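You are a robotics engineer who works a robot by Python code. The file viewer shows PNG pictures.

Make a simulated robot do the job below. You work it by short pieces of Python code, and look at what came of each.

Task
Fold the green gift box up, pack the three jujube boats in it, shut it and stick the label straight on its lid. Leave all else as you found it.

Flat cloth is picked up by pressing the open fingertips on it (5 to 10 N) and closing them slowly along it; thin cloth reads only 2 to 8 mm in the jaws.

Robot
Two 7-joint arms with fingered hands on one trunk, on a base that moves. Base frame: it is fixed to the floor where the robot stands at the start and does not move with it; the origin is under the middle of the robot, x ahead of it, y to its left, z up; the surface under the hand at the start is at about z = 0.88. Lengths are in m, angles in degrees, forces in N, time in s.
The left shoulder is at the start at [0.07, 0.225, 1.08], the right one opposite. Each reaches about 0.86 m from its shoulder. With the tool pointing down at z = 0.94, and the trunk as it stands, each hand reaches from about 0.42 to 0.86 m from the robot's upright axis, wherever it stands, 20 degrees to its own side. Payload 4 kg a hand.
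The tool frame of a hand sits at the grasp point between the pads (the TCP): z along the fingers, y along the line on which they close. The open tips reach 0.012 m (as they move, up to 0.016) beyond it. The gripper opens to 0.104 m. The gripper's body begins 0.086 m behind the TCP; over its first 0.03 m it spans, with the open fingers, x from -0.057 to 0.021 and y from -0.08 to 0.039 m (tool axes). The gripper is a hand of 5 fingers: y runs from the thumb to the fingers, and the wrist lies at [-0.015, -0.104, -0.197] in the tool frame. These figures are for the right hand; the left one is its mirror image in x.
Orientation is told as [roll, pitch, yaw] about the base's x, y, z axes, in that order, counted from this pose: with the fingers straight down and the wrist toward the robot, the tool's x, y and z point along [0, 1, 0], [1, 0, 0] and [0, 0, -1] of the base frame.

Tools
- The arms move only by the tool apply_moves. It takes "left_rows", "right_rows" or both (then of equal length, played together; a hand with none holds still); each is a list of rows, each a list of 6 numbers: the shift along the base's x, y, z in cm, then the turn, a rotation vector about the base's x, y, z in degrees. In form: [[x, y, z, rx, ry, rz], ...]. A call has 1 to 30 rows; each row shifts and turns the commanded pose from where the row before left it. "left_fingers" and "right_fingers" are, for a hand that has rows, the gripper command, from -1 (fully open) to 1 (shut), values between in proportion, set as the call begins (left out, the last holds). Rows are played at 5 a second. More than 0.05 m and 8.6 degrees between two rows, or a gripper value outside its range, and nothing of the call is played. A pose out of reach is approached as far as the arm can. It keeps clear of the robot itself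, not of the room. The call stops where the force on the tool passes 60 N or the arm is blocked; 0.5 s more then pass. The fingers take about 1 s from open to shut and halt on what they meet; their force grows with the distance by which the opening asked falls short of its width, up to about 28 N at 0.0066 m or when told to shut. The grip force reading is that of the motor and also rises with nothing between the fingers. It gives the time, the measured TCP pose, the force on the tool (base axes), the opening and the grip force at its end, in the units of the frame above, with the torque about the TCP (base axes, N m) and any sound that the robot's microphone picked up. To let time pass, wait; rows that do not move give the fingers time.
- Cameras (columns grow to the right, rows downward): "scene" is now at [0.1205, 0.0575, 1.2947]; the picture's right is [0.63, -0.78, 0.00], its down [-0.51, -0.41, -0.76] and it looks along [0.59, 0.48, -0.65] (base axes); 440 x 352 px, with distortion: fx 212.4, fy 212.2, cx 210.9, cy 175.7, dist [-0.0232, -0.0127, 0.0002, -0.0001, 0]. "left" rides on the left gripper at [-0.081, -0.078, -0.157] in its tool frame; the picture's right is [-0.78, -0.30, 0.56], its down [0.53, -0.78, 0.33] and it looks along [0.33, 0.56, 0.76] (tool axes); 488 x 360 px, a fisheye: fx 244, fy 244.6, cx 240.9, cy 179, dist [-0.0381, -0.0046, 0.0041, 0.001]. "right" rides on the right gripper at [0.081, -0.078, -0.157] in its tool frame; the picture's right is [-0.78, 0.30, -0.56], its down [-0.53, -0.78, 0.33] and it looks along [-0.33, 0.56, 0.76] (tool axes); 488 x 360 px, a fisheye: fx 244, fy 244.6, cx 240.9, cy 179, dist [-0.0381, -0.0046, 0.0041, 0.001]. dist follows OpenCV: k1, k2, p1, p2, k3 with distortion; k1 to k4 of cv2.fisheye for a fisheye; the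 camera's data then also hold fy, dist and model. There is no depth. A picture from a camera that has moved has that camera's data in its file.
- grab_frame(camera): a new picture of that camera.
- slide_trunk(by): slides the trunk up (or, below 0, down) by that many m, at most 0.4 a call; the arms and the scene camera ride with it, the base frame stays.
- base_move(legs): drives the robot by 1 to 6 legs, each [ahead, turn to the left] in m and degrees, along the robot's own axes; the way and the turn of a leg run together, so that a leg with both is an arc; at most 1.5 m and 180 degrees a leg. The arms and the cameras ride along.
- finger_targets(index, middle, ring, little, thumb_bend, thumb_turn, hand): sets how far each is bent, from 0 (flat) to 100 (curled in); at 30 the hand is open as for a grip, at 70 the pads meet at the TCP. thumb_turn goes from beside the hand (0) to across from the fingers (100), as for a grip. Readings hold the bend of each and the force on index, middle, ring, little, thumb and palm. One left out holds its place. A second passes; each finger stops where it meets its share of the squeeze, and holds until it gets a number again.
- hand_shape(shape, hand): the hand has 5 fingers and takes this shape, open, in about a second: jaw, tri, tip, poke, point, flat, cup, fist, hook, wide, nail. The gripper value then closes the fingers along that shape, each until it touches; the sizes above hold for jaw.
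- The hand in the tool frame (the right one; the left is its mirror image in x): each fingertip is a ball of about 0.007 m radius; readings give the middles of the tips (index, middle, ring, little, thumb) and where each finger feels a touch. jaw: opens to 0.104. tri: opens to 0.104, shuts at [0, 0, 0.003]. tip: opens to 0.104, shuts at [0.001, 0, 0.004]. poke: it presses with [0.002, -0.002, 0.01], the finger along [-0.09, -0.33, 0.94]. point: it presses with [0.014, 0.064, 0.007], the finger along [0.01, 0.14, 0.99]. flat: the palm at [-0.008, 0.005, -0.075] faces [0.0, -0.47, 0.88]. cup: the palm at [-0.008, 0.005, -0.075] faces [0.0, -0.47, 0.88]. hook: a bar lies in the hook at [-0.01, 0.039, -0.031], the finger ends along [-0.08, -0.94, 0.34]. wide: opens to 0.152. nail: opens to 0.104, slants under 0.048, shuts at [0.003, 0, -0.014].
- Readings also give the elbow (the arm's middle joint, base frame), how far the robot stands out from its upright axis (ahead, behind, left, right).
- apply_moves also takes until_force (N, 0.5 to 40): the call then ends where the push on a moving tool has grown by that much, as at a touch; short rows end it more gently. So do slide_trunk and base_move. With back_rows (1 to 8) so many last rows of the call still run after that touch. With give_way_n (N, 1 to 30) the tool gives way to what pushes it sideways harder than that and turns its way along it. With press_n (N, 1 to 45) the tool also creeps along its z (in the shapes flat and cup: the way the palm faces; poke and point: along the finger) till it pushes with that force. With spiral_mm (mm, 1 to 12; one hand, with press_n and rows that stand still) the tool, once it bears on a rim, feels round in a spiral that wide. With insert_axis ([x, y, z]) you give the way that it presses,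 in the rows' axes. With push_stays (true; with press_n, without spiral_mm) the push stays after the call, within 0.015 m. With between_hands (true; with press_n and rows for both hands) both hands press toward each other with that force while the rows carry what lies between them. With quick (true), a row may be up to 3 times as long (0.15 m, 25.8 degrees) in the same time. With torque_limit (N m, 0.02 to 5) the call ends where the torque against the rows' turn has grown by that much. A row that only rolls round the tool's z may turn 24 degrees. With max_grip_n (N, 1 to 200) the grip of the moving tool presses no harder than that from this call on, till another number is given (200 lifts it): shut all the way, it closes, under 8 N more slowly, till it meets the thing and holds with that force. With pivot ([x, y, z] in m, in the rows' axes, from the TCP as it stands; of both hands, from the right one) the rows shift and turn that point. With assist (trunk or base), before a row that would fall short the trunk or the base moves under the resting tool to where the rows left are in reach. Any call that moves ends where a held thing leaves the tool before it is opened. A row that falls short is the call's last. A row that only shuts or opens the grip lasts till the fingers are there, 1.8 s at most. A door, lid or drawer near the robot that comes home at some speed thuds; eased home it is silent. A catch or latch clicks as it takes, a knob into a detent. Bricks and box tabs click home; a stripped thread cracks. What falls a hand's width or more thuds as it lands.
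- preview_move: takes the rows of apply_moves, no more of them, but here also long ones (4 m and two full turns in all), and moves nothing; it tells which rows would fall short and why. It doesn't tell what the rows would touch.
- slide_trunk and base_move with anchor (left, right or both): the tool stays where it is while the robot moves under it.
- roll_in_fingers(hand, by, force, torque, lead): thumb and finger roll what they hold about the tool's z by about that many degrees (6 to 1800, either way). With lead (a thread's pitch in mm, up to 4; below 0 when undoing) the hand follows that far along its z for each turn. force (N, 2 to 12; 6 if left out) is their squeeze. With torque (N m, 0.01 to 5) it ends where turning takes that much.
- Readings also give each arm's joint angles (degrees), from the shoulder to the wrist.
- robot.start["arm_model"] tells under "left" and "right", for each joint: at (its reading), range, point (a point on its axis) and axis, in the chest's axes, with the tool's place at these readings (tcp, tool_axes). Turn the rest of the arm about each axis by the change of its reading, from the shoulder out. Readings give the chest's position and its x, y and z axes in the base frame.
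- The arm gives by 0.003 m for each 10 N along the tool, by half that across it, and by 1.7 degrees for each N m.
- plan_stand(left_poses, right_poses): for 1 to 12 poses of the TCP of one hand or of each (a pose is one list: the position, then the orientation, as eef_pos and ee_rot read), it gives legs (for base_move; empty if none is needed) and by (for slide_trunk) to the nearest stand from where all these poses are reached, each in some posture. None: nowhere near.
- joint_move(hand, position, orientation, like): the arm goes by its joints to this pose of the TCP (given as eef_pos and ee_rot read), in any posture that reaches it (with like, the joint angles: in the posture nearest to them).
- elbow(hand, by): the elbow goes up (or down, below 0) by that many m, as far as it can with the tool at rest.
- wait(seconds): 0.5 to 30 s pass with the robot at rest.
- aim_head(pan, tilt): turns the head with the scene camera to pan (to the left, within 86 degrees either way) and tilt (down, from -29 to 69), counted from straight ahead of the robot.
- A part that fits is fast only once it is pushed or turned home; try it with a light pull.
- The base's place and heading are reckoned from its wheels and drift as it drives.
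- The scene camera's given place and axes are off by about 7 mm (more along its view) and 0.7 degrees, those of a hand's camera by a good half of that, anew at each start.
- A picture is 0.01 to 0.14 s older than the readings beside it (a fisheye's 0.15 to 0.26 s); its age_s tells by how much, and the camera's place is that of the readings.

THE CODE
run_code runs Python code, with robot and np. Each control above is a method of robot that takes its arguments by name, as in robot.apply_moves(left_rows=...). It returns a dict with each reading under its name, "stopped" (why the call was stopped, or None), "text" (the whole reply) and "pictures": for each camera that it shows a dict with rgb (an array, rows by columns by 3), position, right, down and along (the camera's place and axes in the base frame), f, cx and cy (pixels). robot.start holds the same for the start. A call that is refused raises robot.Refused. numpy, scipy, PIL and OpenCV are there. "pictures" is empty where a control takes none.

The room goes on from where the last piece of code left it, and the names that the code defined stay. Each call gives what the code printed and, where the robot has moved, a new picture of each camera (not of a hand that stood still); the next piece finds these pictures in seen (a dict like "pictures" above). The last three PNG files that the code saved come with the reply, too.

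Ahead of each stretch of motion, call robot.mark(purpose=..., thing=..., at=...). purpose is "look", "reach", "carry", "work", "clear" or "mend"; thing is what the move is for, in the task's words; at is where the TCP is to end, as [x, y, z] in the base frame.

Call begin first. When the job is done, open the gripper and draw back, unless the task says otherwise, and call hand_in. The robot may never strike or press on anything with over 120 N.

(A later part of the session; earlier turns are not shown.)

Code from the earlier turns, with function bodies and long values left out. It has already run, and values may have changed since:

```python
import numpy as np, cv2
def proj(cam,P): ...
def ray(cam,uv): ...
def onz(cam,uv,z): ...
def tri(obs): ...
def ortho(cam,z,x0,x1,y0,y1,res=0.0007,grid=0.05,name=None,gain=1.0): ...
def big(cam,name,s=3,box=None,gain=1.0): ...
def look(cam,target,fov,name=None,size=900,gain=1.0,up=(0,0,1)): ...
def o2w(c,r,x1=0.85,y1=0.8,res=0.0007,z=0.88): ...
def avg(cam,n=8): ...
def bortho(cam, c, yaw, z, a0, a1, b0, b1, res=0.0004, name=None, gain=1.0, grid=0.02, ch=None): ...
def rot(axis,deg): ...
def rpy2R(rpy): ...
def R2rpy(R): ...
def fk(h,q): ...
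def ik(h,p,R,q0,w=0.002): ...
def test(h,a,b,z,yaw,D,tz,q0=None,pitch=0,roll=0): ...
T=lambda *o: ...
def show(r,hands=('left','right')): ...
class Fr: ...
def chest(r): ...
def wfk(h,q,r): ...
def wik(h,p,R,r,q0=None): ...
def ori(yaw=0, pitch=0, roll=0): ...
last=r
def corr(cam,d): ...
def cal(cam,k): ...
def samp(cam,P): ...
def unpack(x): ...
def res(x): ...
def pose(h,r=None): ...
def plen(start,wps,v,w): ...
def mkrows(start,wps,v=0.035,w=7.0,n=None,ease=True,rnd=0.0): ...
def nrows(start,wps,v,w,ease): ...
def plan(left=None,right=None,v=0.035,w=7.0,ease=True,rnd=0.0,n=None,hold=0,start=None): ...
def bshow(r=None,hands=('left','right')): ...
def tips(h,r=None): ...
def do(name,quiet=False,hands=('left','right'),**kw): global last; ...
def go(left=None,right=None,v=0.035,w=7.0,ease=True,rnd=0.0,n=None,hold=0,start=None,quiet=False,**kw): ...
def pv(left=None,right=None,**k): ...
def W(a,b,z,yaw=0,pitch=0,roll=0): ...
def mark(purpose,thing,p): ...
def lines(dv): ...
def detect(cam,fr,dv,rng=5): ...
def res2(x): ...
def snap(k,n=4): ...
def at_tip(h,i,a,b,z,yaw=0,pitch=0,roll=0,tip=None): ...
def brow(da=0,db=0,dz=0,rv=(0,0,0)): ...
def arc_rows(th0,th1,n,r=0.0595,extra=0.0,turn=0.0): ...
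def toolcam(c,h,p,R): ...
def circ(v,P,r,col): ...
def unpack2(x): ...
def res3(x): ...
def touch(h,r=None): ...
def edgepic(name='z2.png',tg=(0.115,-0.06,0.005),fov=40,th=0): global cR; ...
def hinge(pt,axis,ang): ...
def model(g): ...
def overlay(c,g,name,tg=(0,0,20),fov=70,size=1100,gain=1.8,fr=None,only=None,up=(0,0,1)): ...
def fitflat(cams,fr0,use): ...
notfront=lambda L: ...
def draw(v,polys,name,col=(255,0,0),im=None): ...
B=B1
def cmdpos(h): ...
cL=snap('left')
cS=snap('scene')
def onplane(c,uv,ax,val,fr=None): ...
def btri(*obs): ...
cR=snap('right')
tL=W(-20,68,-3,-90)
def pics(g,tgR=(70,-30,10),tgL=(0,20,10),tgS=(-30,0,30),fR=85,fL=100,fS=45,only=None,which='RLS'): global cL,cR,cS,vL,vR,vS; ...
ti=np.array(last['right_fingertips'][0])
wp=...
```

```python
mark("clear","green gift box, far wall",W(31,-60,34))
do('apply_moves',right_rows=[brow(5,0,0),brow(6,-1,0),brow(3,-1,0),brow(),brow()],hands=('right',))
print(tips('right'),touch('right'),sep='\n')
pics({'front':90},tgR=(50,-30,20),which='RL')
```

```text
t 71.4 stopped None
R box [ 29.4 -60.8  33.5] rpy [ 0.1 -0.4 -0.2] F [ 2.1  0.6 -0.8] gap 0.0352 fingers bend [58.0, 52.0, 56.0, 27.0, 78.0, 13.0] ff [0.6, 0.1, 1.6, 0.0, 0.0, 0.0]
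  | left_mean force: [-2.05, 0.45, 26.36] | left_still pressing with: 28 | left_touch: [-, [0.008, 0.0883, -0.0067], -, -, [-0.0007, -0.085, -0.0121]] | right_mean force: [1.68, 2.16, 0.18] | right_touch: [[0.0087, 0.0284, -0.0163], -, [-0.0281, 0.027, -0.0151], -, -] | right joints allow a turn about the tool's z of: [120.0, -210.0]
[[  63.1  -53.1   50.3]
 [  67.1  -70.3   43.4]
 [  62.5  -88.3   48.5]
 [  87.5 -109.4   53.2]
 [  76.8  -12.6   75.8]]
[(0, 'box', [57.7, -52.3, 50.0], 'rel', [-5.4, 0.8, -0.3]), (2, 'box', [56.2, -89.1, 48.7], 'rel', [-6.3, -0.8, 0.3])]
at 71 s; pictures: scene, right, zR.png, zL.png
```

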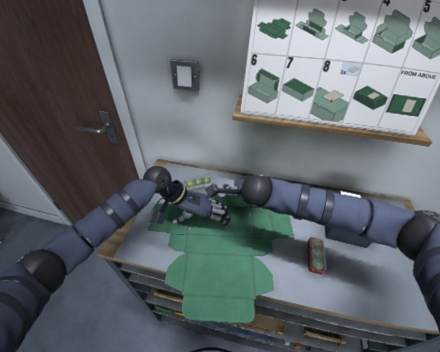

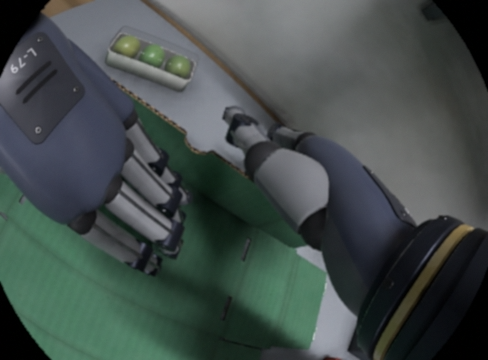

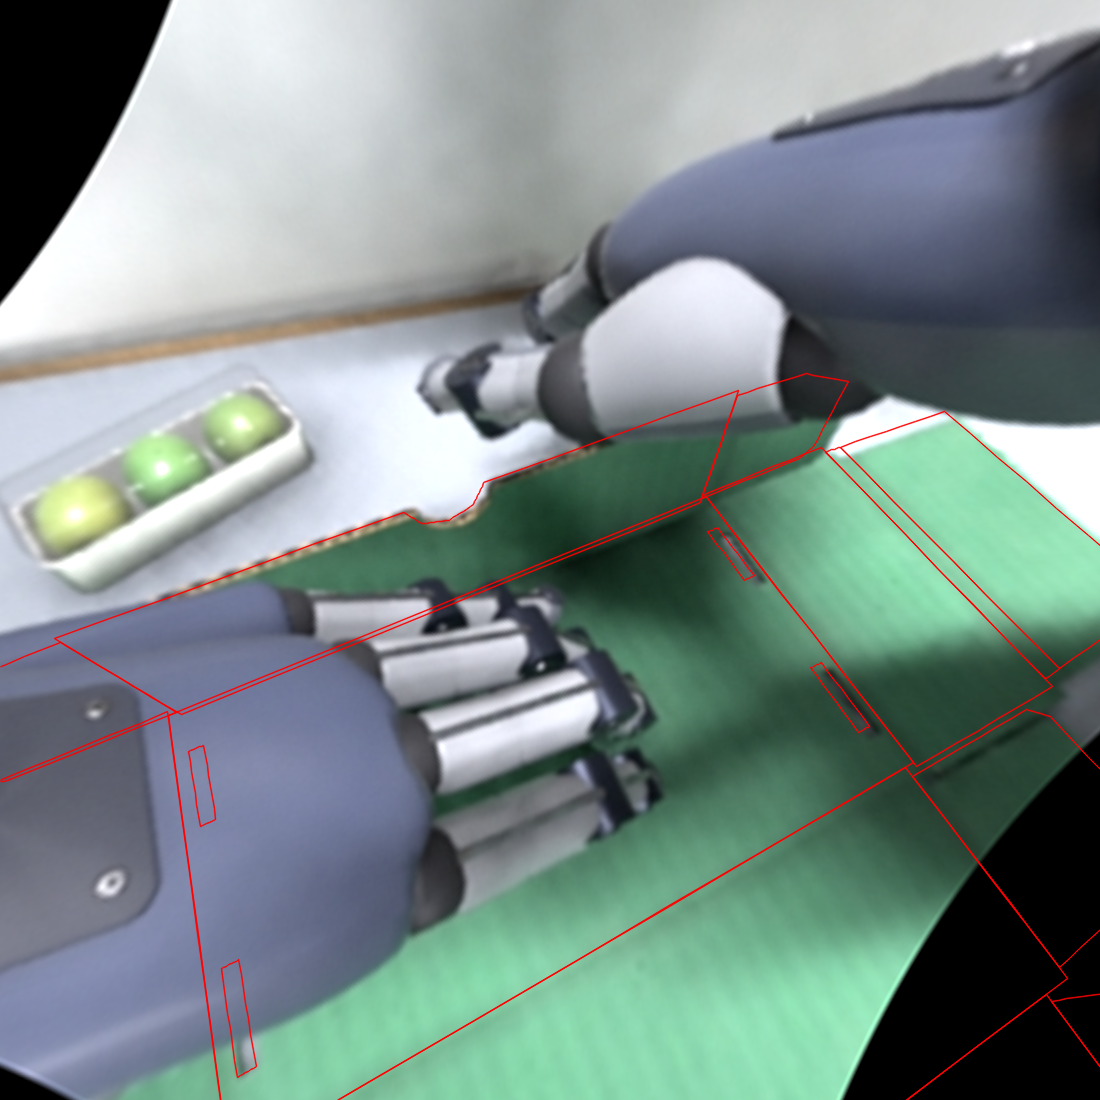

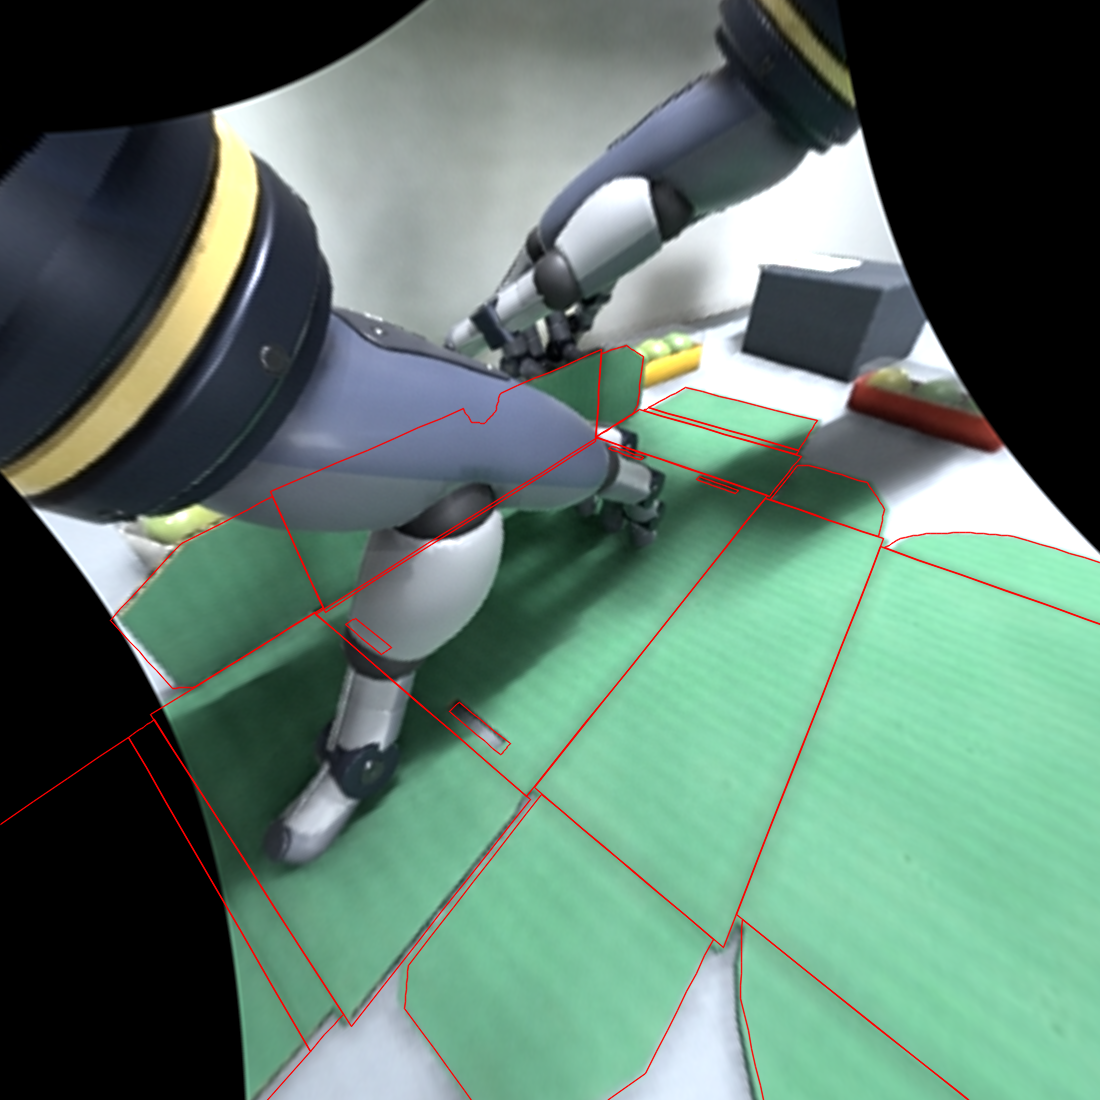

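```python
ti=np.array([0.0086,0.0335,-0.0165])
mark("work","green gift box, hold the floor down",W(-40,64,-8,-90))
cl=cmdpos('left'); print(B.l(cl[0])*1000)
go(left=[W(-20,64,-4,-90),W(-22,64,3,-90),W(-38,64,3,-90),W(-40,64,-5,-90)],right=[at_tip('right',0,80,-52,49,tip=ti),at_tip('right',0,82,-52,48,tip=ti)],start={'left':cl},n=7,quiet=True)
do('apply_moves',left_rows=[brow(dz=-2)]*2+[[0]*6]*2,press_n=26,push_stays=True)
print(touch('right'),touch('left'))
pics({'front':75},tgR=(50,-30,20),which='RL')
```

```text
[-20.75405648  64.99821197 -26.09114078]
t 74.5 stopped None
L box [-38.6  64.8  -8.4] rpy [  0.1  -0.6 -89.8] F [-1.   6.4 24.3] gap 0.1515 wide bend [14.0, 15.0, 13.0, 0.0, 0.0, 100.0] ff [1.0, 17.4, 0.0, 0.1, 7.1, 0.0]
R box [ 46.7 -58.7  31.4] rpy [-0.  -0.2  0.1] F [1.4 0.7 0.1] gap 0.0355 fingers bend [59.0, 52.0, 58.0, 27.0, 78.0, 13.0] ff [0.6, 0.0, 0.5, 0.0, 0.1, 0.0]
  | left_mean force: [-2.6, 4.73, 21.84] | left_still pressing with: 26 | left_touch: [[-0.0059, 0.0832, -0.0082], [0.0107, 0.0887, -0.008], -, -, [0.0, -0.0841, -0.0092]] | right_mean force: [0.98, 0.16, -0.1] | right_touch: [[0.009, 0.0282, -0.0164], -, [-0.0276, 0.0257, -0.0167], -, -] | left joints allow a turn about the tool's z of: [120.0, -140.0]
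[(0, 'box', [74.8, -49.7, 47.9], 'rel', [-5.6, 1.1, -0.2]), (2, 'box', [72.4, -86.3, 48.2], 'rel', [-5.6, 0.2, 2.0])] [(0, 'box', [-44.2, -18.3, 0.7], 'rel', [-0.6, -0.5, -5.5]), (1, 'box', [-27.6, -23.7, 0.5], 'rel', [0.0, -3.9, -7.0]), (4, 'box', [-38.9, 149.0, -0.1], 'rel', [-0.3, -1.1, -6.3])]
at 75 s; pictures: scene, right, left, zR.png, zL.png
```

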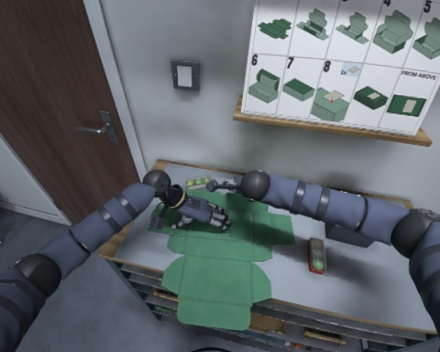

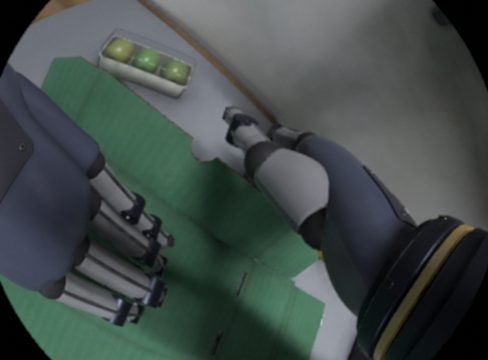

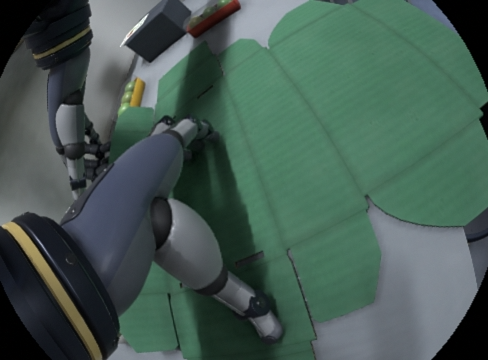

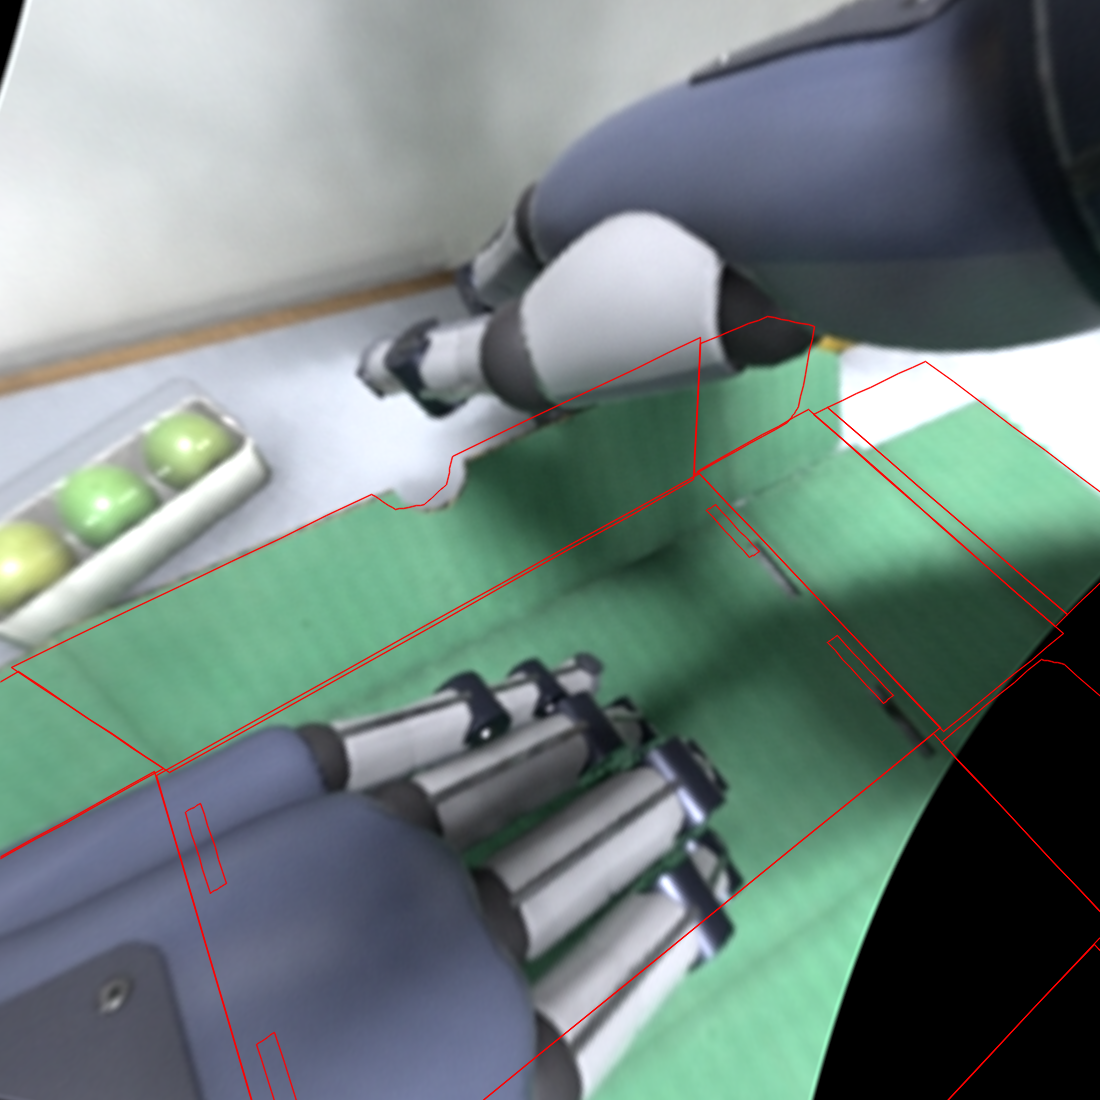

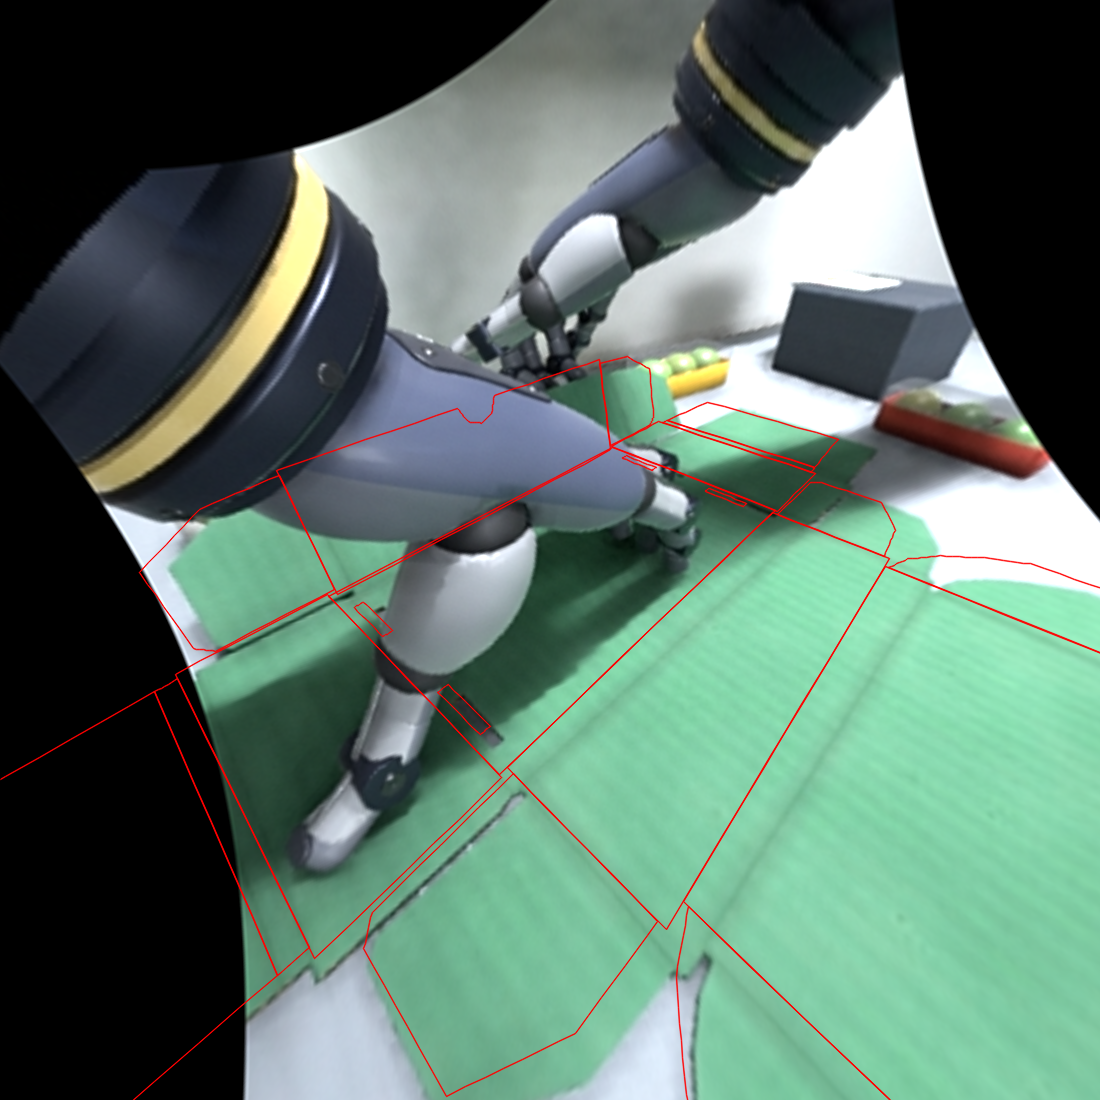

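```python
def shifted(fr,da,db,dy): 
    o=fr.w([da/1000,db/1000,0]); return Fr(o[0],o[1],fr.yaw+dy,fr.o[2])
cS=snap('scene')
print([onplane(vR,uv,2,0) for uv in [(778,568),(905,728)]],[onplane(vL,uv,2,0) for uv in [(523,795),(706,958),(933,585)]])
B2=fitflat([cL,cR,cS],shifted(B,-15,-1,-4),notfront)
overlay(cR,{'front':55},'zR.png',tg=(50,-30,20),fov=85,fr=B2); overlay(cL,{'front':55},'zL.png',tg=(0,20,10),fov=100,fr=B2);
```

```text
[array([  10.2, -100.1,    0. ]), array([-52.1, -94.2,   0. ])] [array([-67.7, 102.4,   0. ]), array([-126.4,   98. ,    0. ]), array([-136.4,  -92.4,    0. ])]
n 70 rms 1.16 frame [ 0.5481  0.366  12.1837] shift [ 1.6 -0.6  0. ]
at 75 s; pictures: zR.png, zL.png
```

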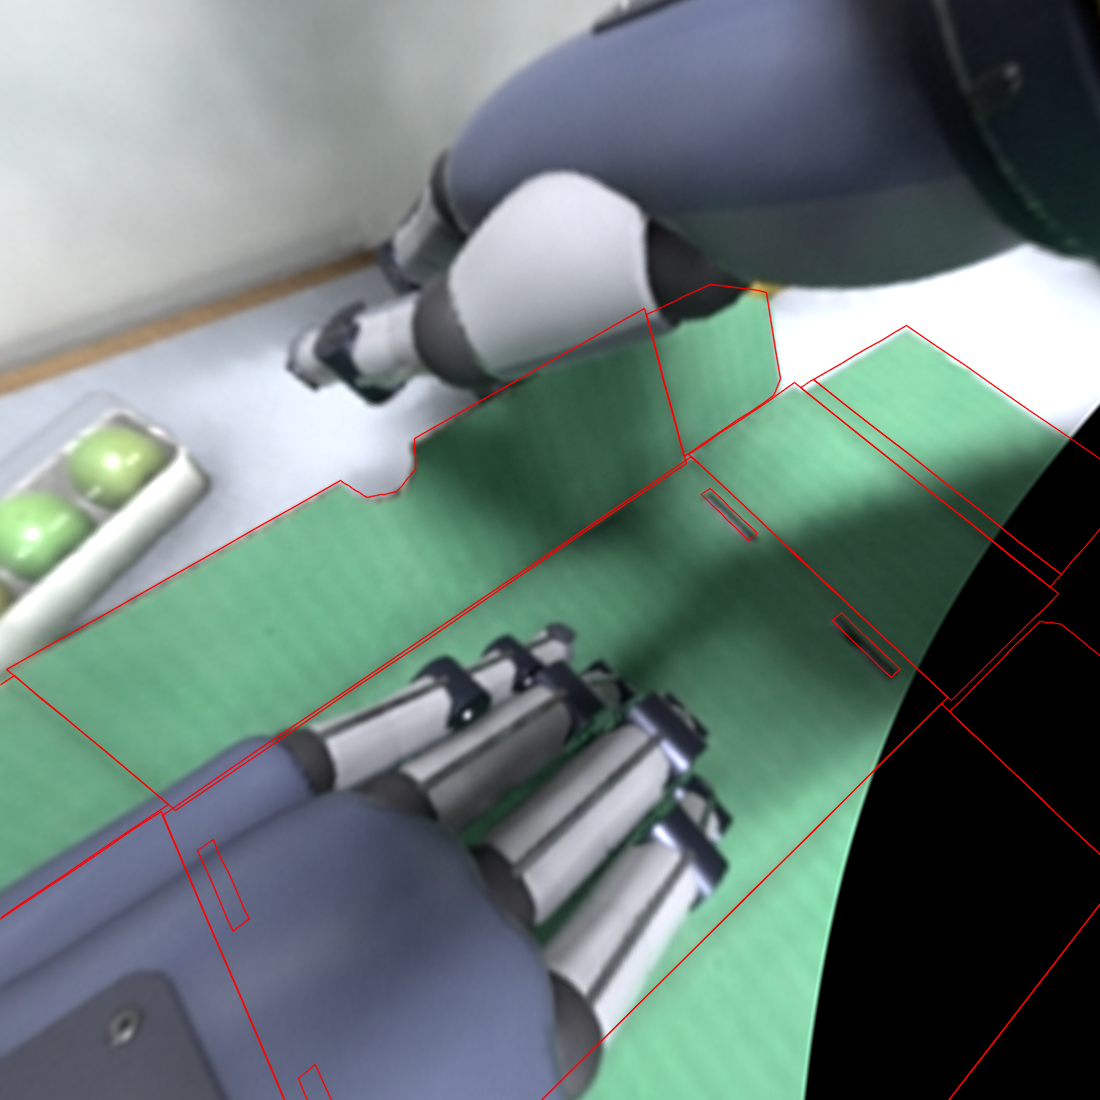

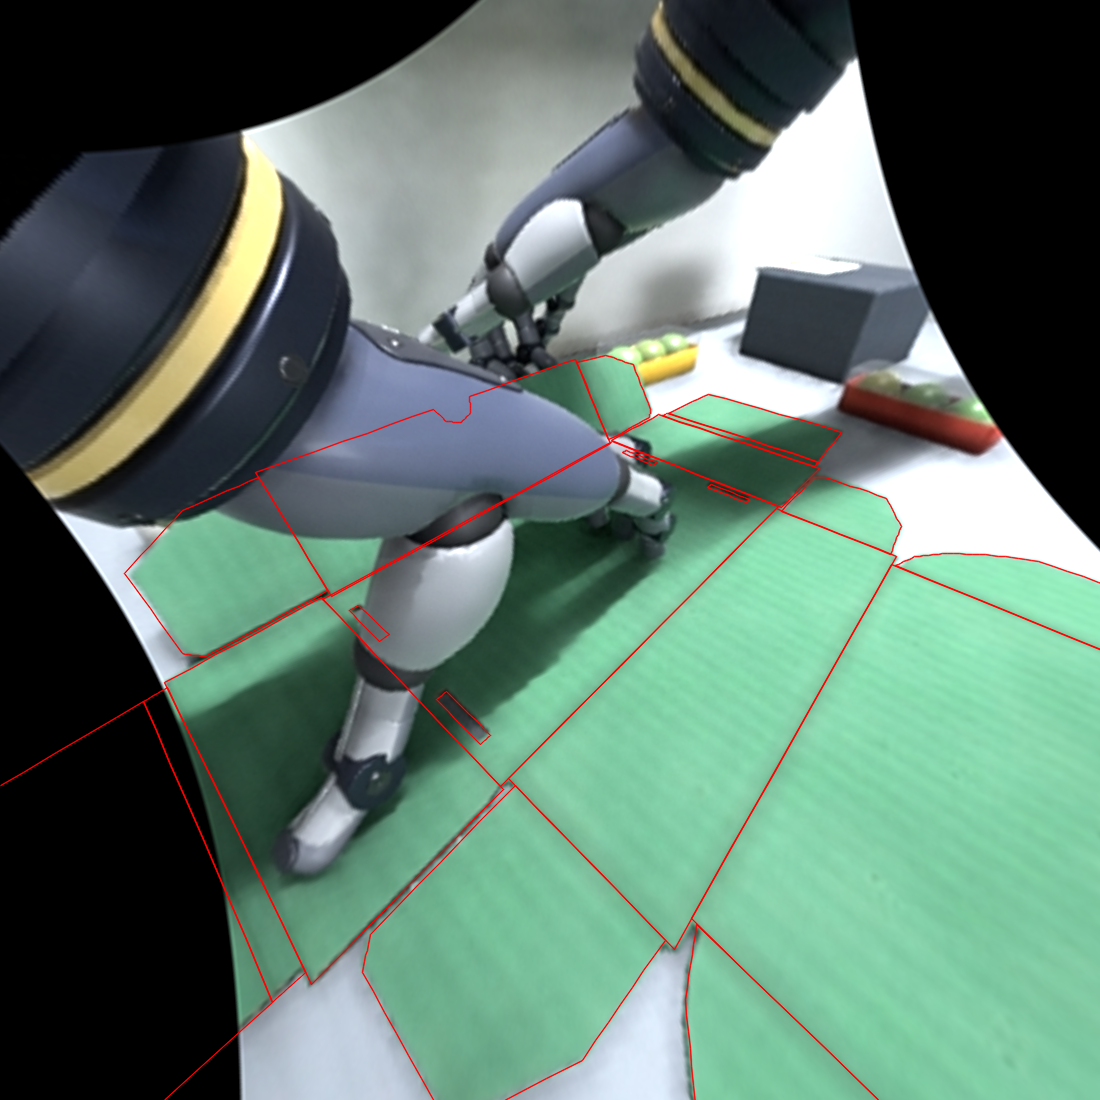

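```python
B=B2; bshow()
mark("work","green gift box, hold the floor down",W(-52,74,-8,-90))
cl=cmdpos('left'); c0=B.l(cl[0])*1000; print(c0)
tR=at_tip('right',0,112,-62,27,yaw=6,tip=ti)
do('apply_moves',quiet=True,**plan(right=[at_tip('right',0,108,-55,42,yaw=4,tip=ti),tR],v=0.012))
go(left=[W(c0[0],c0[1],-4,-87),W(c0[0]-2,c0[1],3,-87),W(-50,74,3,-90),W(-52,74,-5,-90)],start={'left':cmdpos('left')},n=6,quiet=True)
do('apply_moves',left_rows=[brow(dz=-2)]*2+[[0]*6]*2,press_n=24,push_stays=True)
print(touch('right'),touch('left'))
pics({'front':45},tgR=(50,-30,20),which='RL')
```

```text
t 74.5 stopped None
L box [-28.6  65.1  -8.4] rpy [  0.1  -0.6 -86.7] F [-1.3  6.3 24.3] gap 0.1515 wide bend [14.0, 15.0, 13.0, 0.0, 0.0, 100.0] ff [1.0, 17.4, 0.0, 0.1, 7.1, 0.0]
R box [ 63.2 -53.7  31.4] rpy [-0.  -0.2  3.2] F [1.4 0.8 0.1] gap 0.0355 fingers bend [59.0, 52.0, 58.0, 27.0, 78.0, 13.0] ff [0.6, 0.0, 0.5, 0.0, 0.1, 0.0]
  | left_mean force: [-2.6, 4.73, 21.84] | left_still pressing with: 26 | left_touch: [[-0.0059, 0.0832, -0.0082], [0.0107, 0.0887, -0.008], -, -, [0.0, -0.0841, -0.0092]] | right_mean force: [0.98, 0.16, -0.1] | right_touch: [[0.009, 0.0282, -0.0164], -, [-0.0276, 0.0257, -0.0167], -, -] | left joints allow a turn about the tool's z of: [120.0, -140.0]
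[-30.55944128  64.46370069 -24.85915627]
t 79.3 stopped None
L box [-50.7  75.8  -9.2] rpy [ -0.2  -0.3 -90.2] F [-1.3  6.2 22.3] gap 0.1521 wide bend [14.0, 14.0, 13.0, 0.0, 0.0, 100.0] ff [0.7, 17.4, 0.0, 0.0, 3.7, 0.0]
R box [ 82.8 -73.7   8.6] rpy [-0.3  0.1  5.7] F [ 0.4  0.4 -0.3] gap 0.0356 fingers bend [59.0, 52.0, 58.0, 27.0, 78.0, 13.0] ff [0.1, 0.0, 0.0, 0.0, 0.0, 0.0]
  | left_mean force: [-2.74, 5.51, 18.26] | left_still pressing with: 24 | left_touch: [[-0.0049, 0.0829, -0.0083], [0.0101, 0.0899, -0.0092], -, -, [-0.0002, -0.0836, -0.0095]] | right_mean force: [0.16, 0.02, -0.05] | left joints allow a turn about the tool's z of: [130.0, -150.0]
None [(0, 'box', [-55.8, -7.1, -0.4], 'rel', [1.2, 0.6, -6.7]), (1, 'box', [-40.8, -14.1, 0.4], 'rel', [0.3, -3.6, -7.1]), (4, 'box', [-50.6, 159.4, -0.1], 'rel', [-0.4, -0.6, -6.4])]
at 79 s; pictures: scene, right, left, zR.png, zL.png
```

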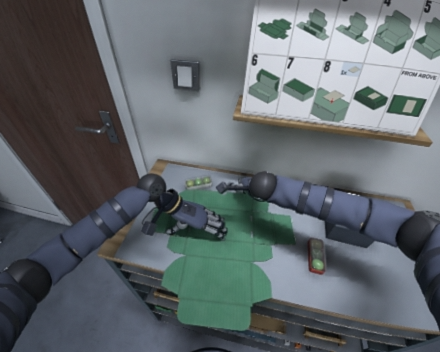

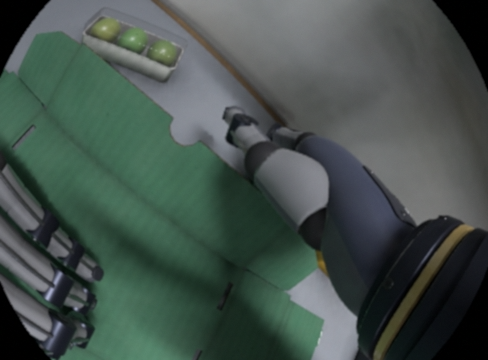

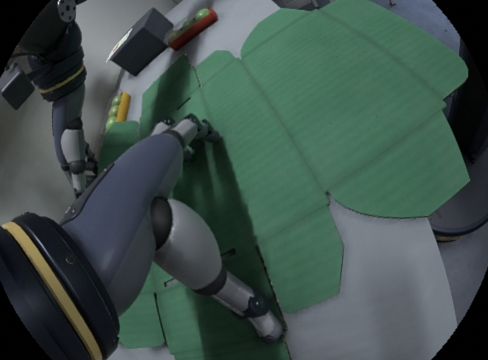

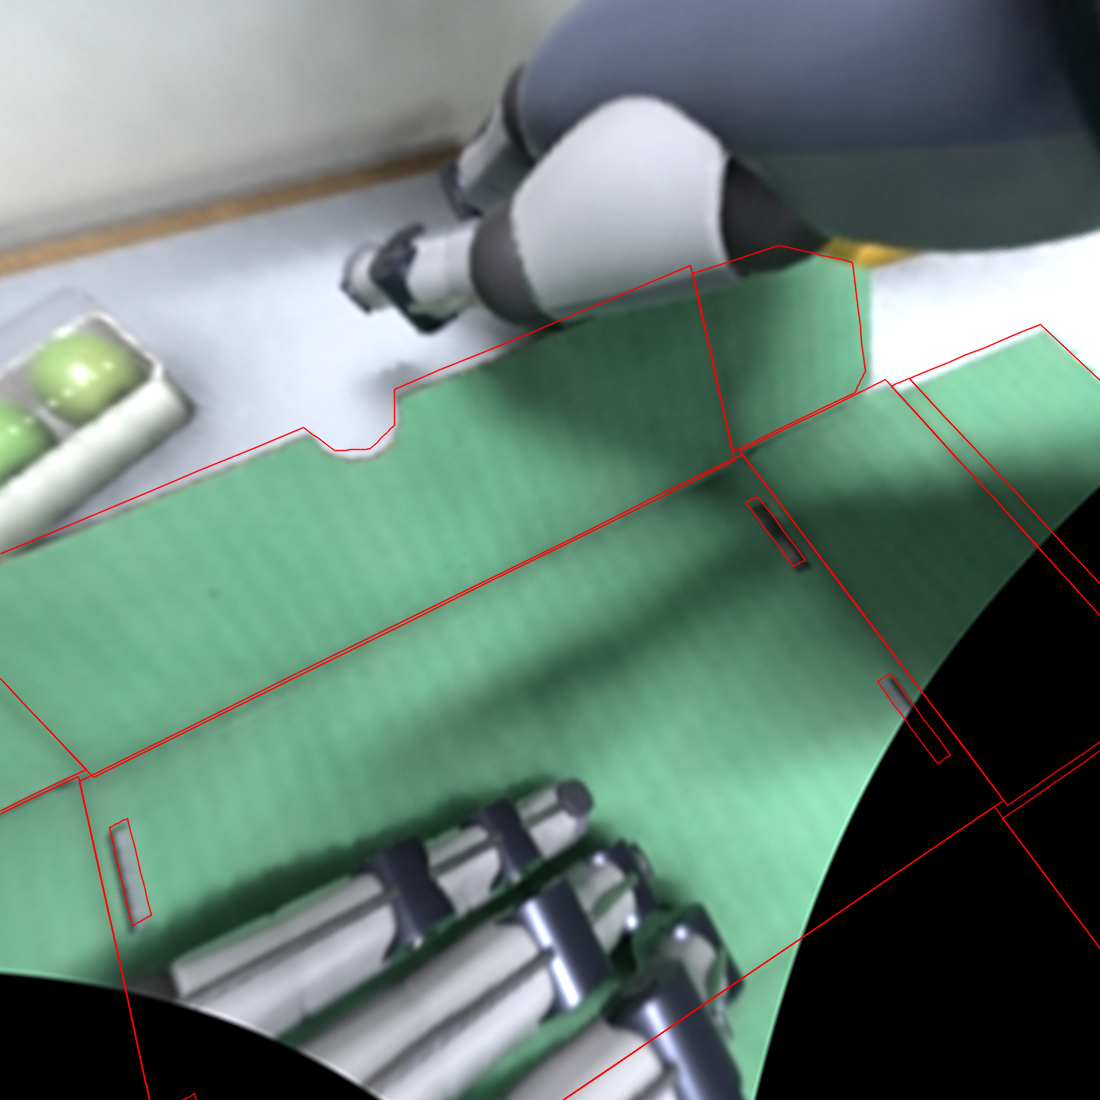

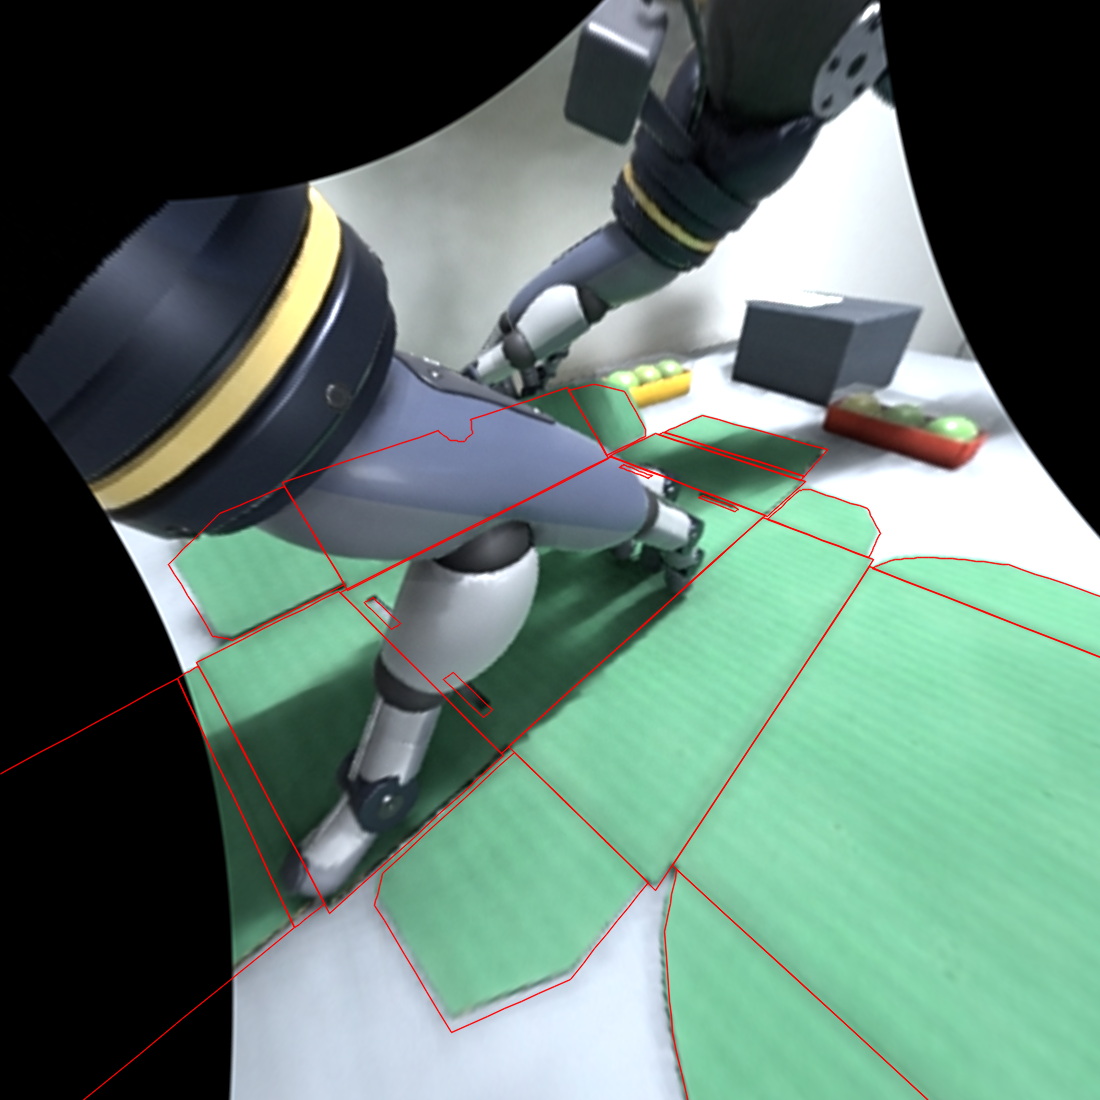

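```python
TH=np.array(last['right_fingertips'])[:3]
def wall_pose(th,b,rt=46,off=7.0,yaw=6,pitch=0):
    R=ori(yaw,pitch); rel=(TH-TH[0])@(B.R.T@R).T*1000
    t=np.array([np.cos(np.radians(th)),np.sin(np.radians(th))]); n=np.array([t[1],-t[0]])
    k=(rel[:,[0,2]]@n).min(); c=np.array([57.7,-1])+rt*t+(off-k)*n
    return at_tip('right',0,c[0],b,c[1],yaw,pitch,tip=TH[0])
wp=[wall_pose(th,-62) for th in np.linspace(40,150,12)]
mark("work","green gift box, crease the far wall",wp[-1])
go(right=wp,v=0.011,hold=2)
print(tips('right'),touch('right'),touch('left'),sep='\n')
pics({'front':150},tgR=(30,-30,10),which='RL')
```

```text
t 82.4 stopped None
L box [-50.7  73.2  -8.2] rpy [  0.   -0.7 -90.5] F [-3.3  2.8 26. ] gap 0.1511 wide bend [14.0, 15.0, 13.0, 0.0, 0.0, 100.0] ff [0.1, 20.5, 0.0, 0.0, 4.7, 0.0]
R box [ -3.9 -75.3  19.6] rpy [ 0.1 -1.1  5.9] F [11.6 -0.5  7.6] gap 0.035 fingers bend [55.0, 49.0, 56.0, 26.0, 78.0, 13.0] ff [3.8, 5.4, 3.5, 0.1, 0.1, 0.1]
  | left_mean force: [-4.24, 2.81, 25.35] | left_still pressing with: 24 | left_touch: [-, [0.0106, 0.0875, -0.007], -, -, [0.0004, -0.0838, -0.0102]] | right_mean force: [10.97, 1.94, 7.15] | right_touch: [[0.0125, 0.0325, -0.0087], [-0.0066, 0.0369, -0.0029], [-0.032, 0.0291, -0.0083], -, -] | right joints allow a turn about the tool's z of: [100.0, -230.0]
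[[  32.3  -62.9   36.7]
 [  37.6  -81.    30.7]
 [  31.4  -99.8   34.9]
 [  58.8 -117.4   40. ]
 [  37.5  -22.3   62.5]]
[(0, 'box', [27.0, -59.6, 28.9], 'rel', [-5.3, 3.3, -7.8]), (1, 'box', [33.4, -78.1, 23.2], 'rel', [-4.2, 2.9, -7.5]), (2, 'box', [28.2, -104.2, 28.4], 'rel', [-3.2, -4.3, -6.5])]
[(1, 'box', [-40.9, -14.3, -0.1], 'rel', [-1.1, -3.4, -6.3]), (4, 'box', [-49.6, 157.1, 1.0], 'rel', [0.3, 0.0, -4.9])]
at 82 s; pictures: scene, right, zR.png, zL.png
```

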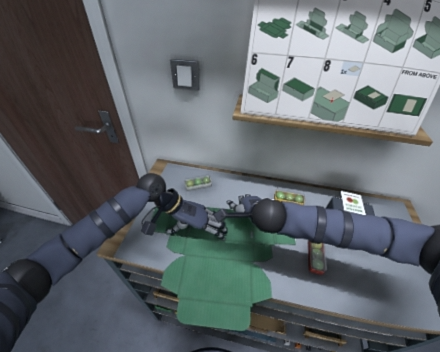

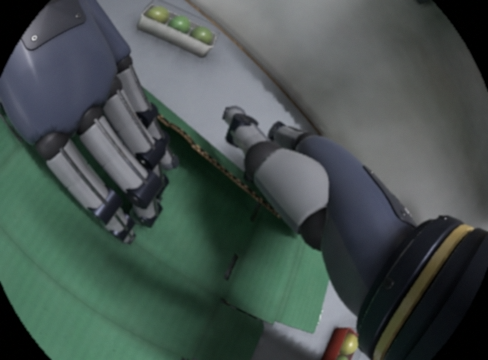

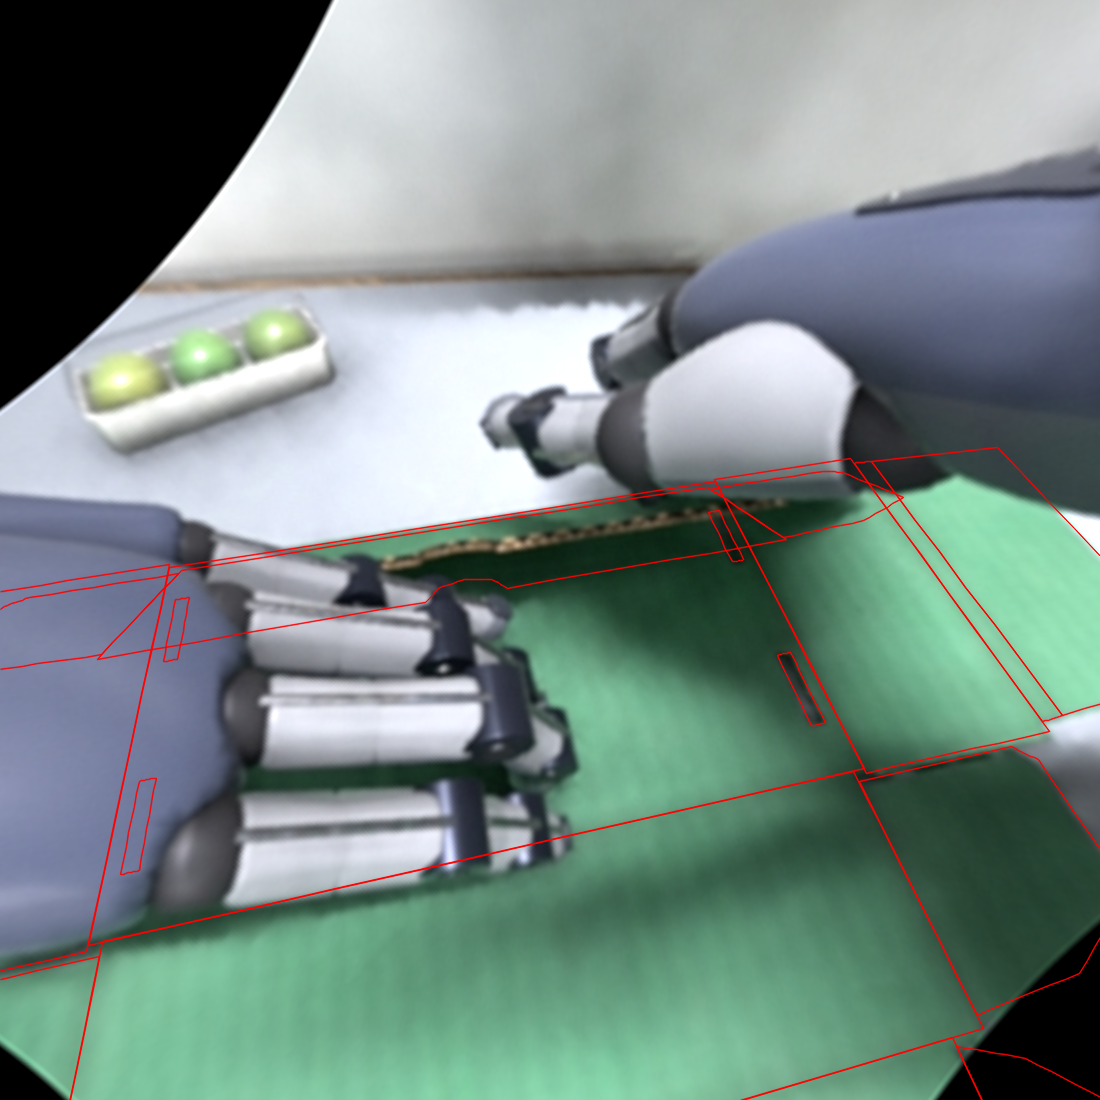

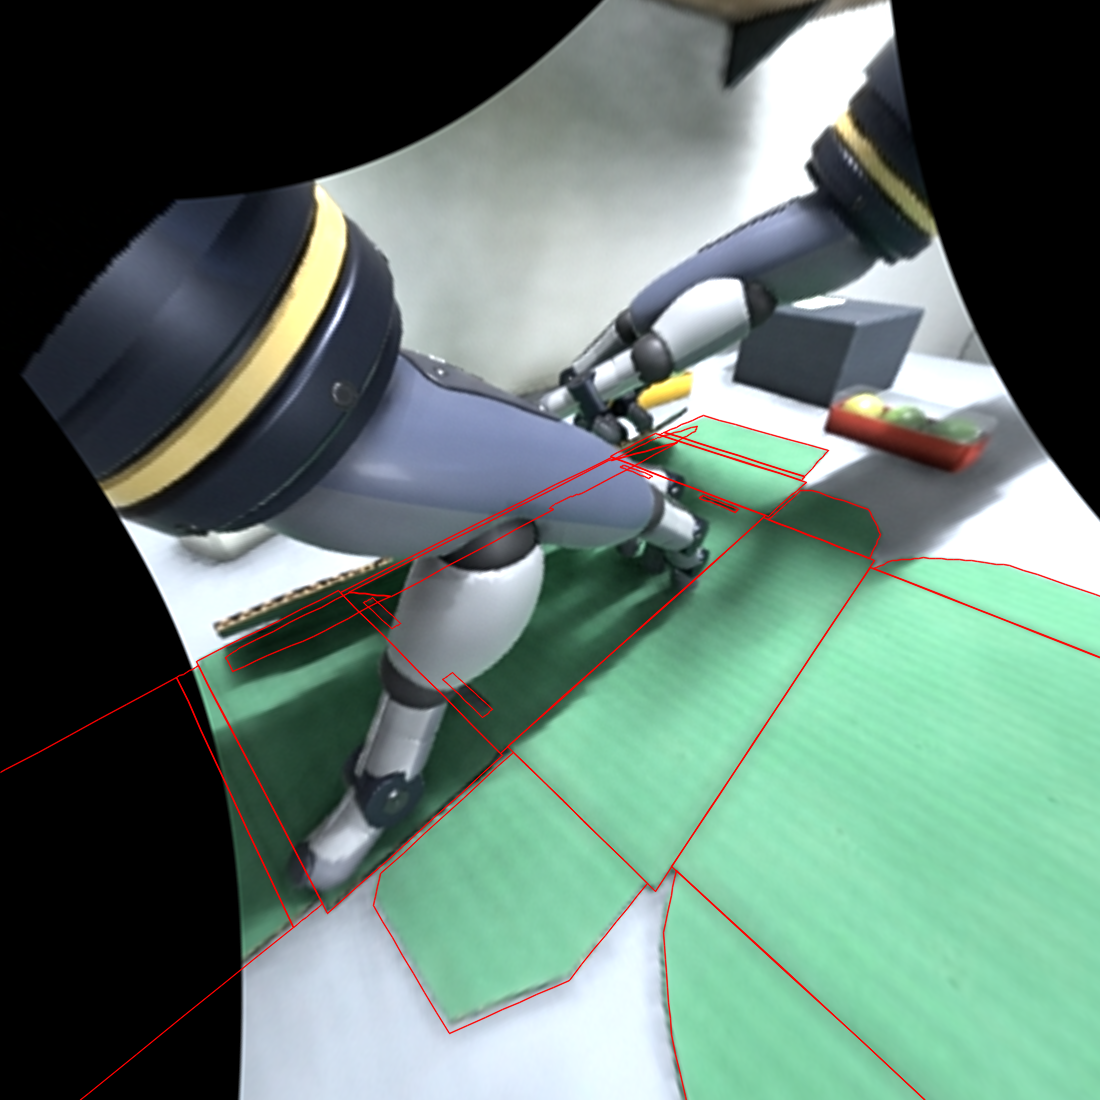

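```python
mark("work","green gift box, crease the far wall",wall_pose(126,-62))
go(right=[wall_pose(138,-62),wall_pose(127,-62)],v=0.01,start={'right':cmdpos('right')},quiet=True)
for s_ in (0.5,5):
    do('wait',seconds=s_,quiet=True); print(last['t'],last['right_finger forces'],B.R.T@last['right_mean force'],touch('right'))
```

```text
84.1 [1.7, 1.3, 0.0, 0.0, 0.0, 0.1] [ 1.93251424 -0.47863211  1.55      ] [(0, 'box', [32.6, -59.6, 33.1], 'rel', [-4.4, 2.3, -7.7]), (1, 'box', [36.6, -77.0, 27.7], 'rel', [-3.6, 3.9, -6.9])]
89.1 [2.6, 0.9, 0.1, 0.1, 0.0, 0.0] [ 2.34438701 -0.60848136  2.64      ] [(0, 'box', [32.5, -58.8, 33.0], 'rel', [-3.3, 3.4, -6.7]), (1, 'box', [35.6, -76.9, 26.9], 'rel', [-4.4, 3.7, -7.7])]
at 89 s; pictures: scene, right
```

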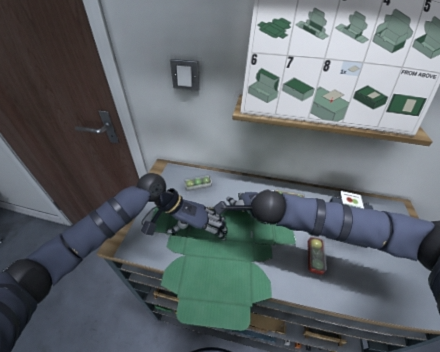

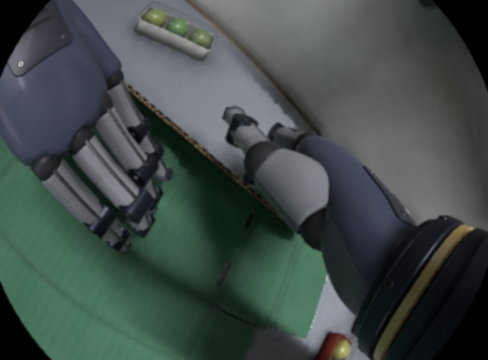

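```python
wp=[wall_pose(th,b) for th,b in [(110,-63),(90,-66),(75,-72)]]+[at_tip('right',0,92,-90,52,yaw=3,tip=TH[0]),at_tip('right',0,92,-110,75,yaw=0,tip=TH[0])]
mark("reach","green gift box, far right ear",wp[-1])
go(right=wp,v=0.018,rnd=0.5,start={'right':cmdpos('right')})
pics({'front':73},tgR=(50,-50,20),which='RL')
```

```text
t 91.0 stopped None
L box [-51.   72.5  -8.4] rpy [ -0.1  -1.  -90.4] F [-2.8  1.3 23.6] gap 0.1511 wide bend [14.0, 16.0, 13.0, 0.0, 0.0, 100.0] ff [0.1, 21.1, 0.0, 0.1, 3.0, 0.1]
R box [  59.4 -119.4   59.3] rpy [0.2 0.1 0.1] F [-0.5  0.4  0. ] gap 0.0354 fingers bend [59.0, 53.0, 58.0, 26.0, 78.0, 13.0] ff [0.0, 0.1, 0.0, 0.0, 0.0, 0.1]
  | left_still pressing with: 24 | left_touch: [-, [0.0099, 0.0876, -0.006], -, -, [0.0001, -0.0837, -0.0097]] | right joints allow a turn about the tool's z of: [120.0, -210.0]
at 91 s; pictures: scene, right, zR.png, zL.png
```

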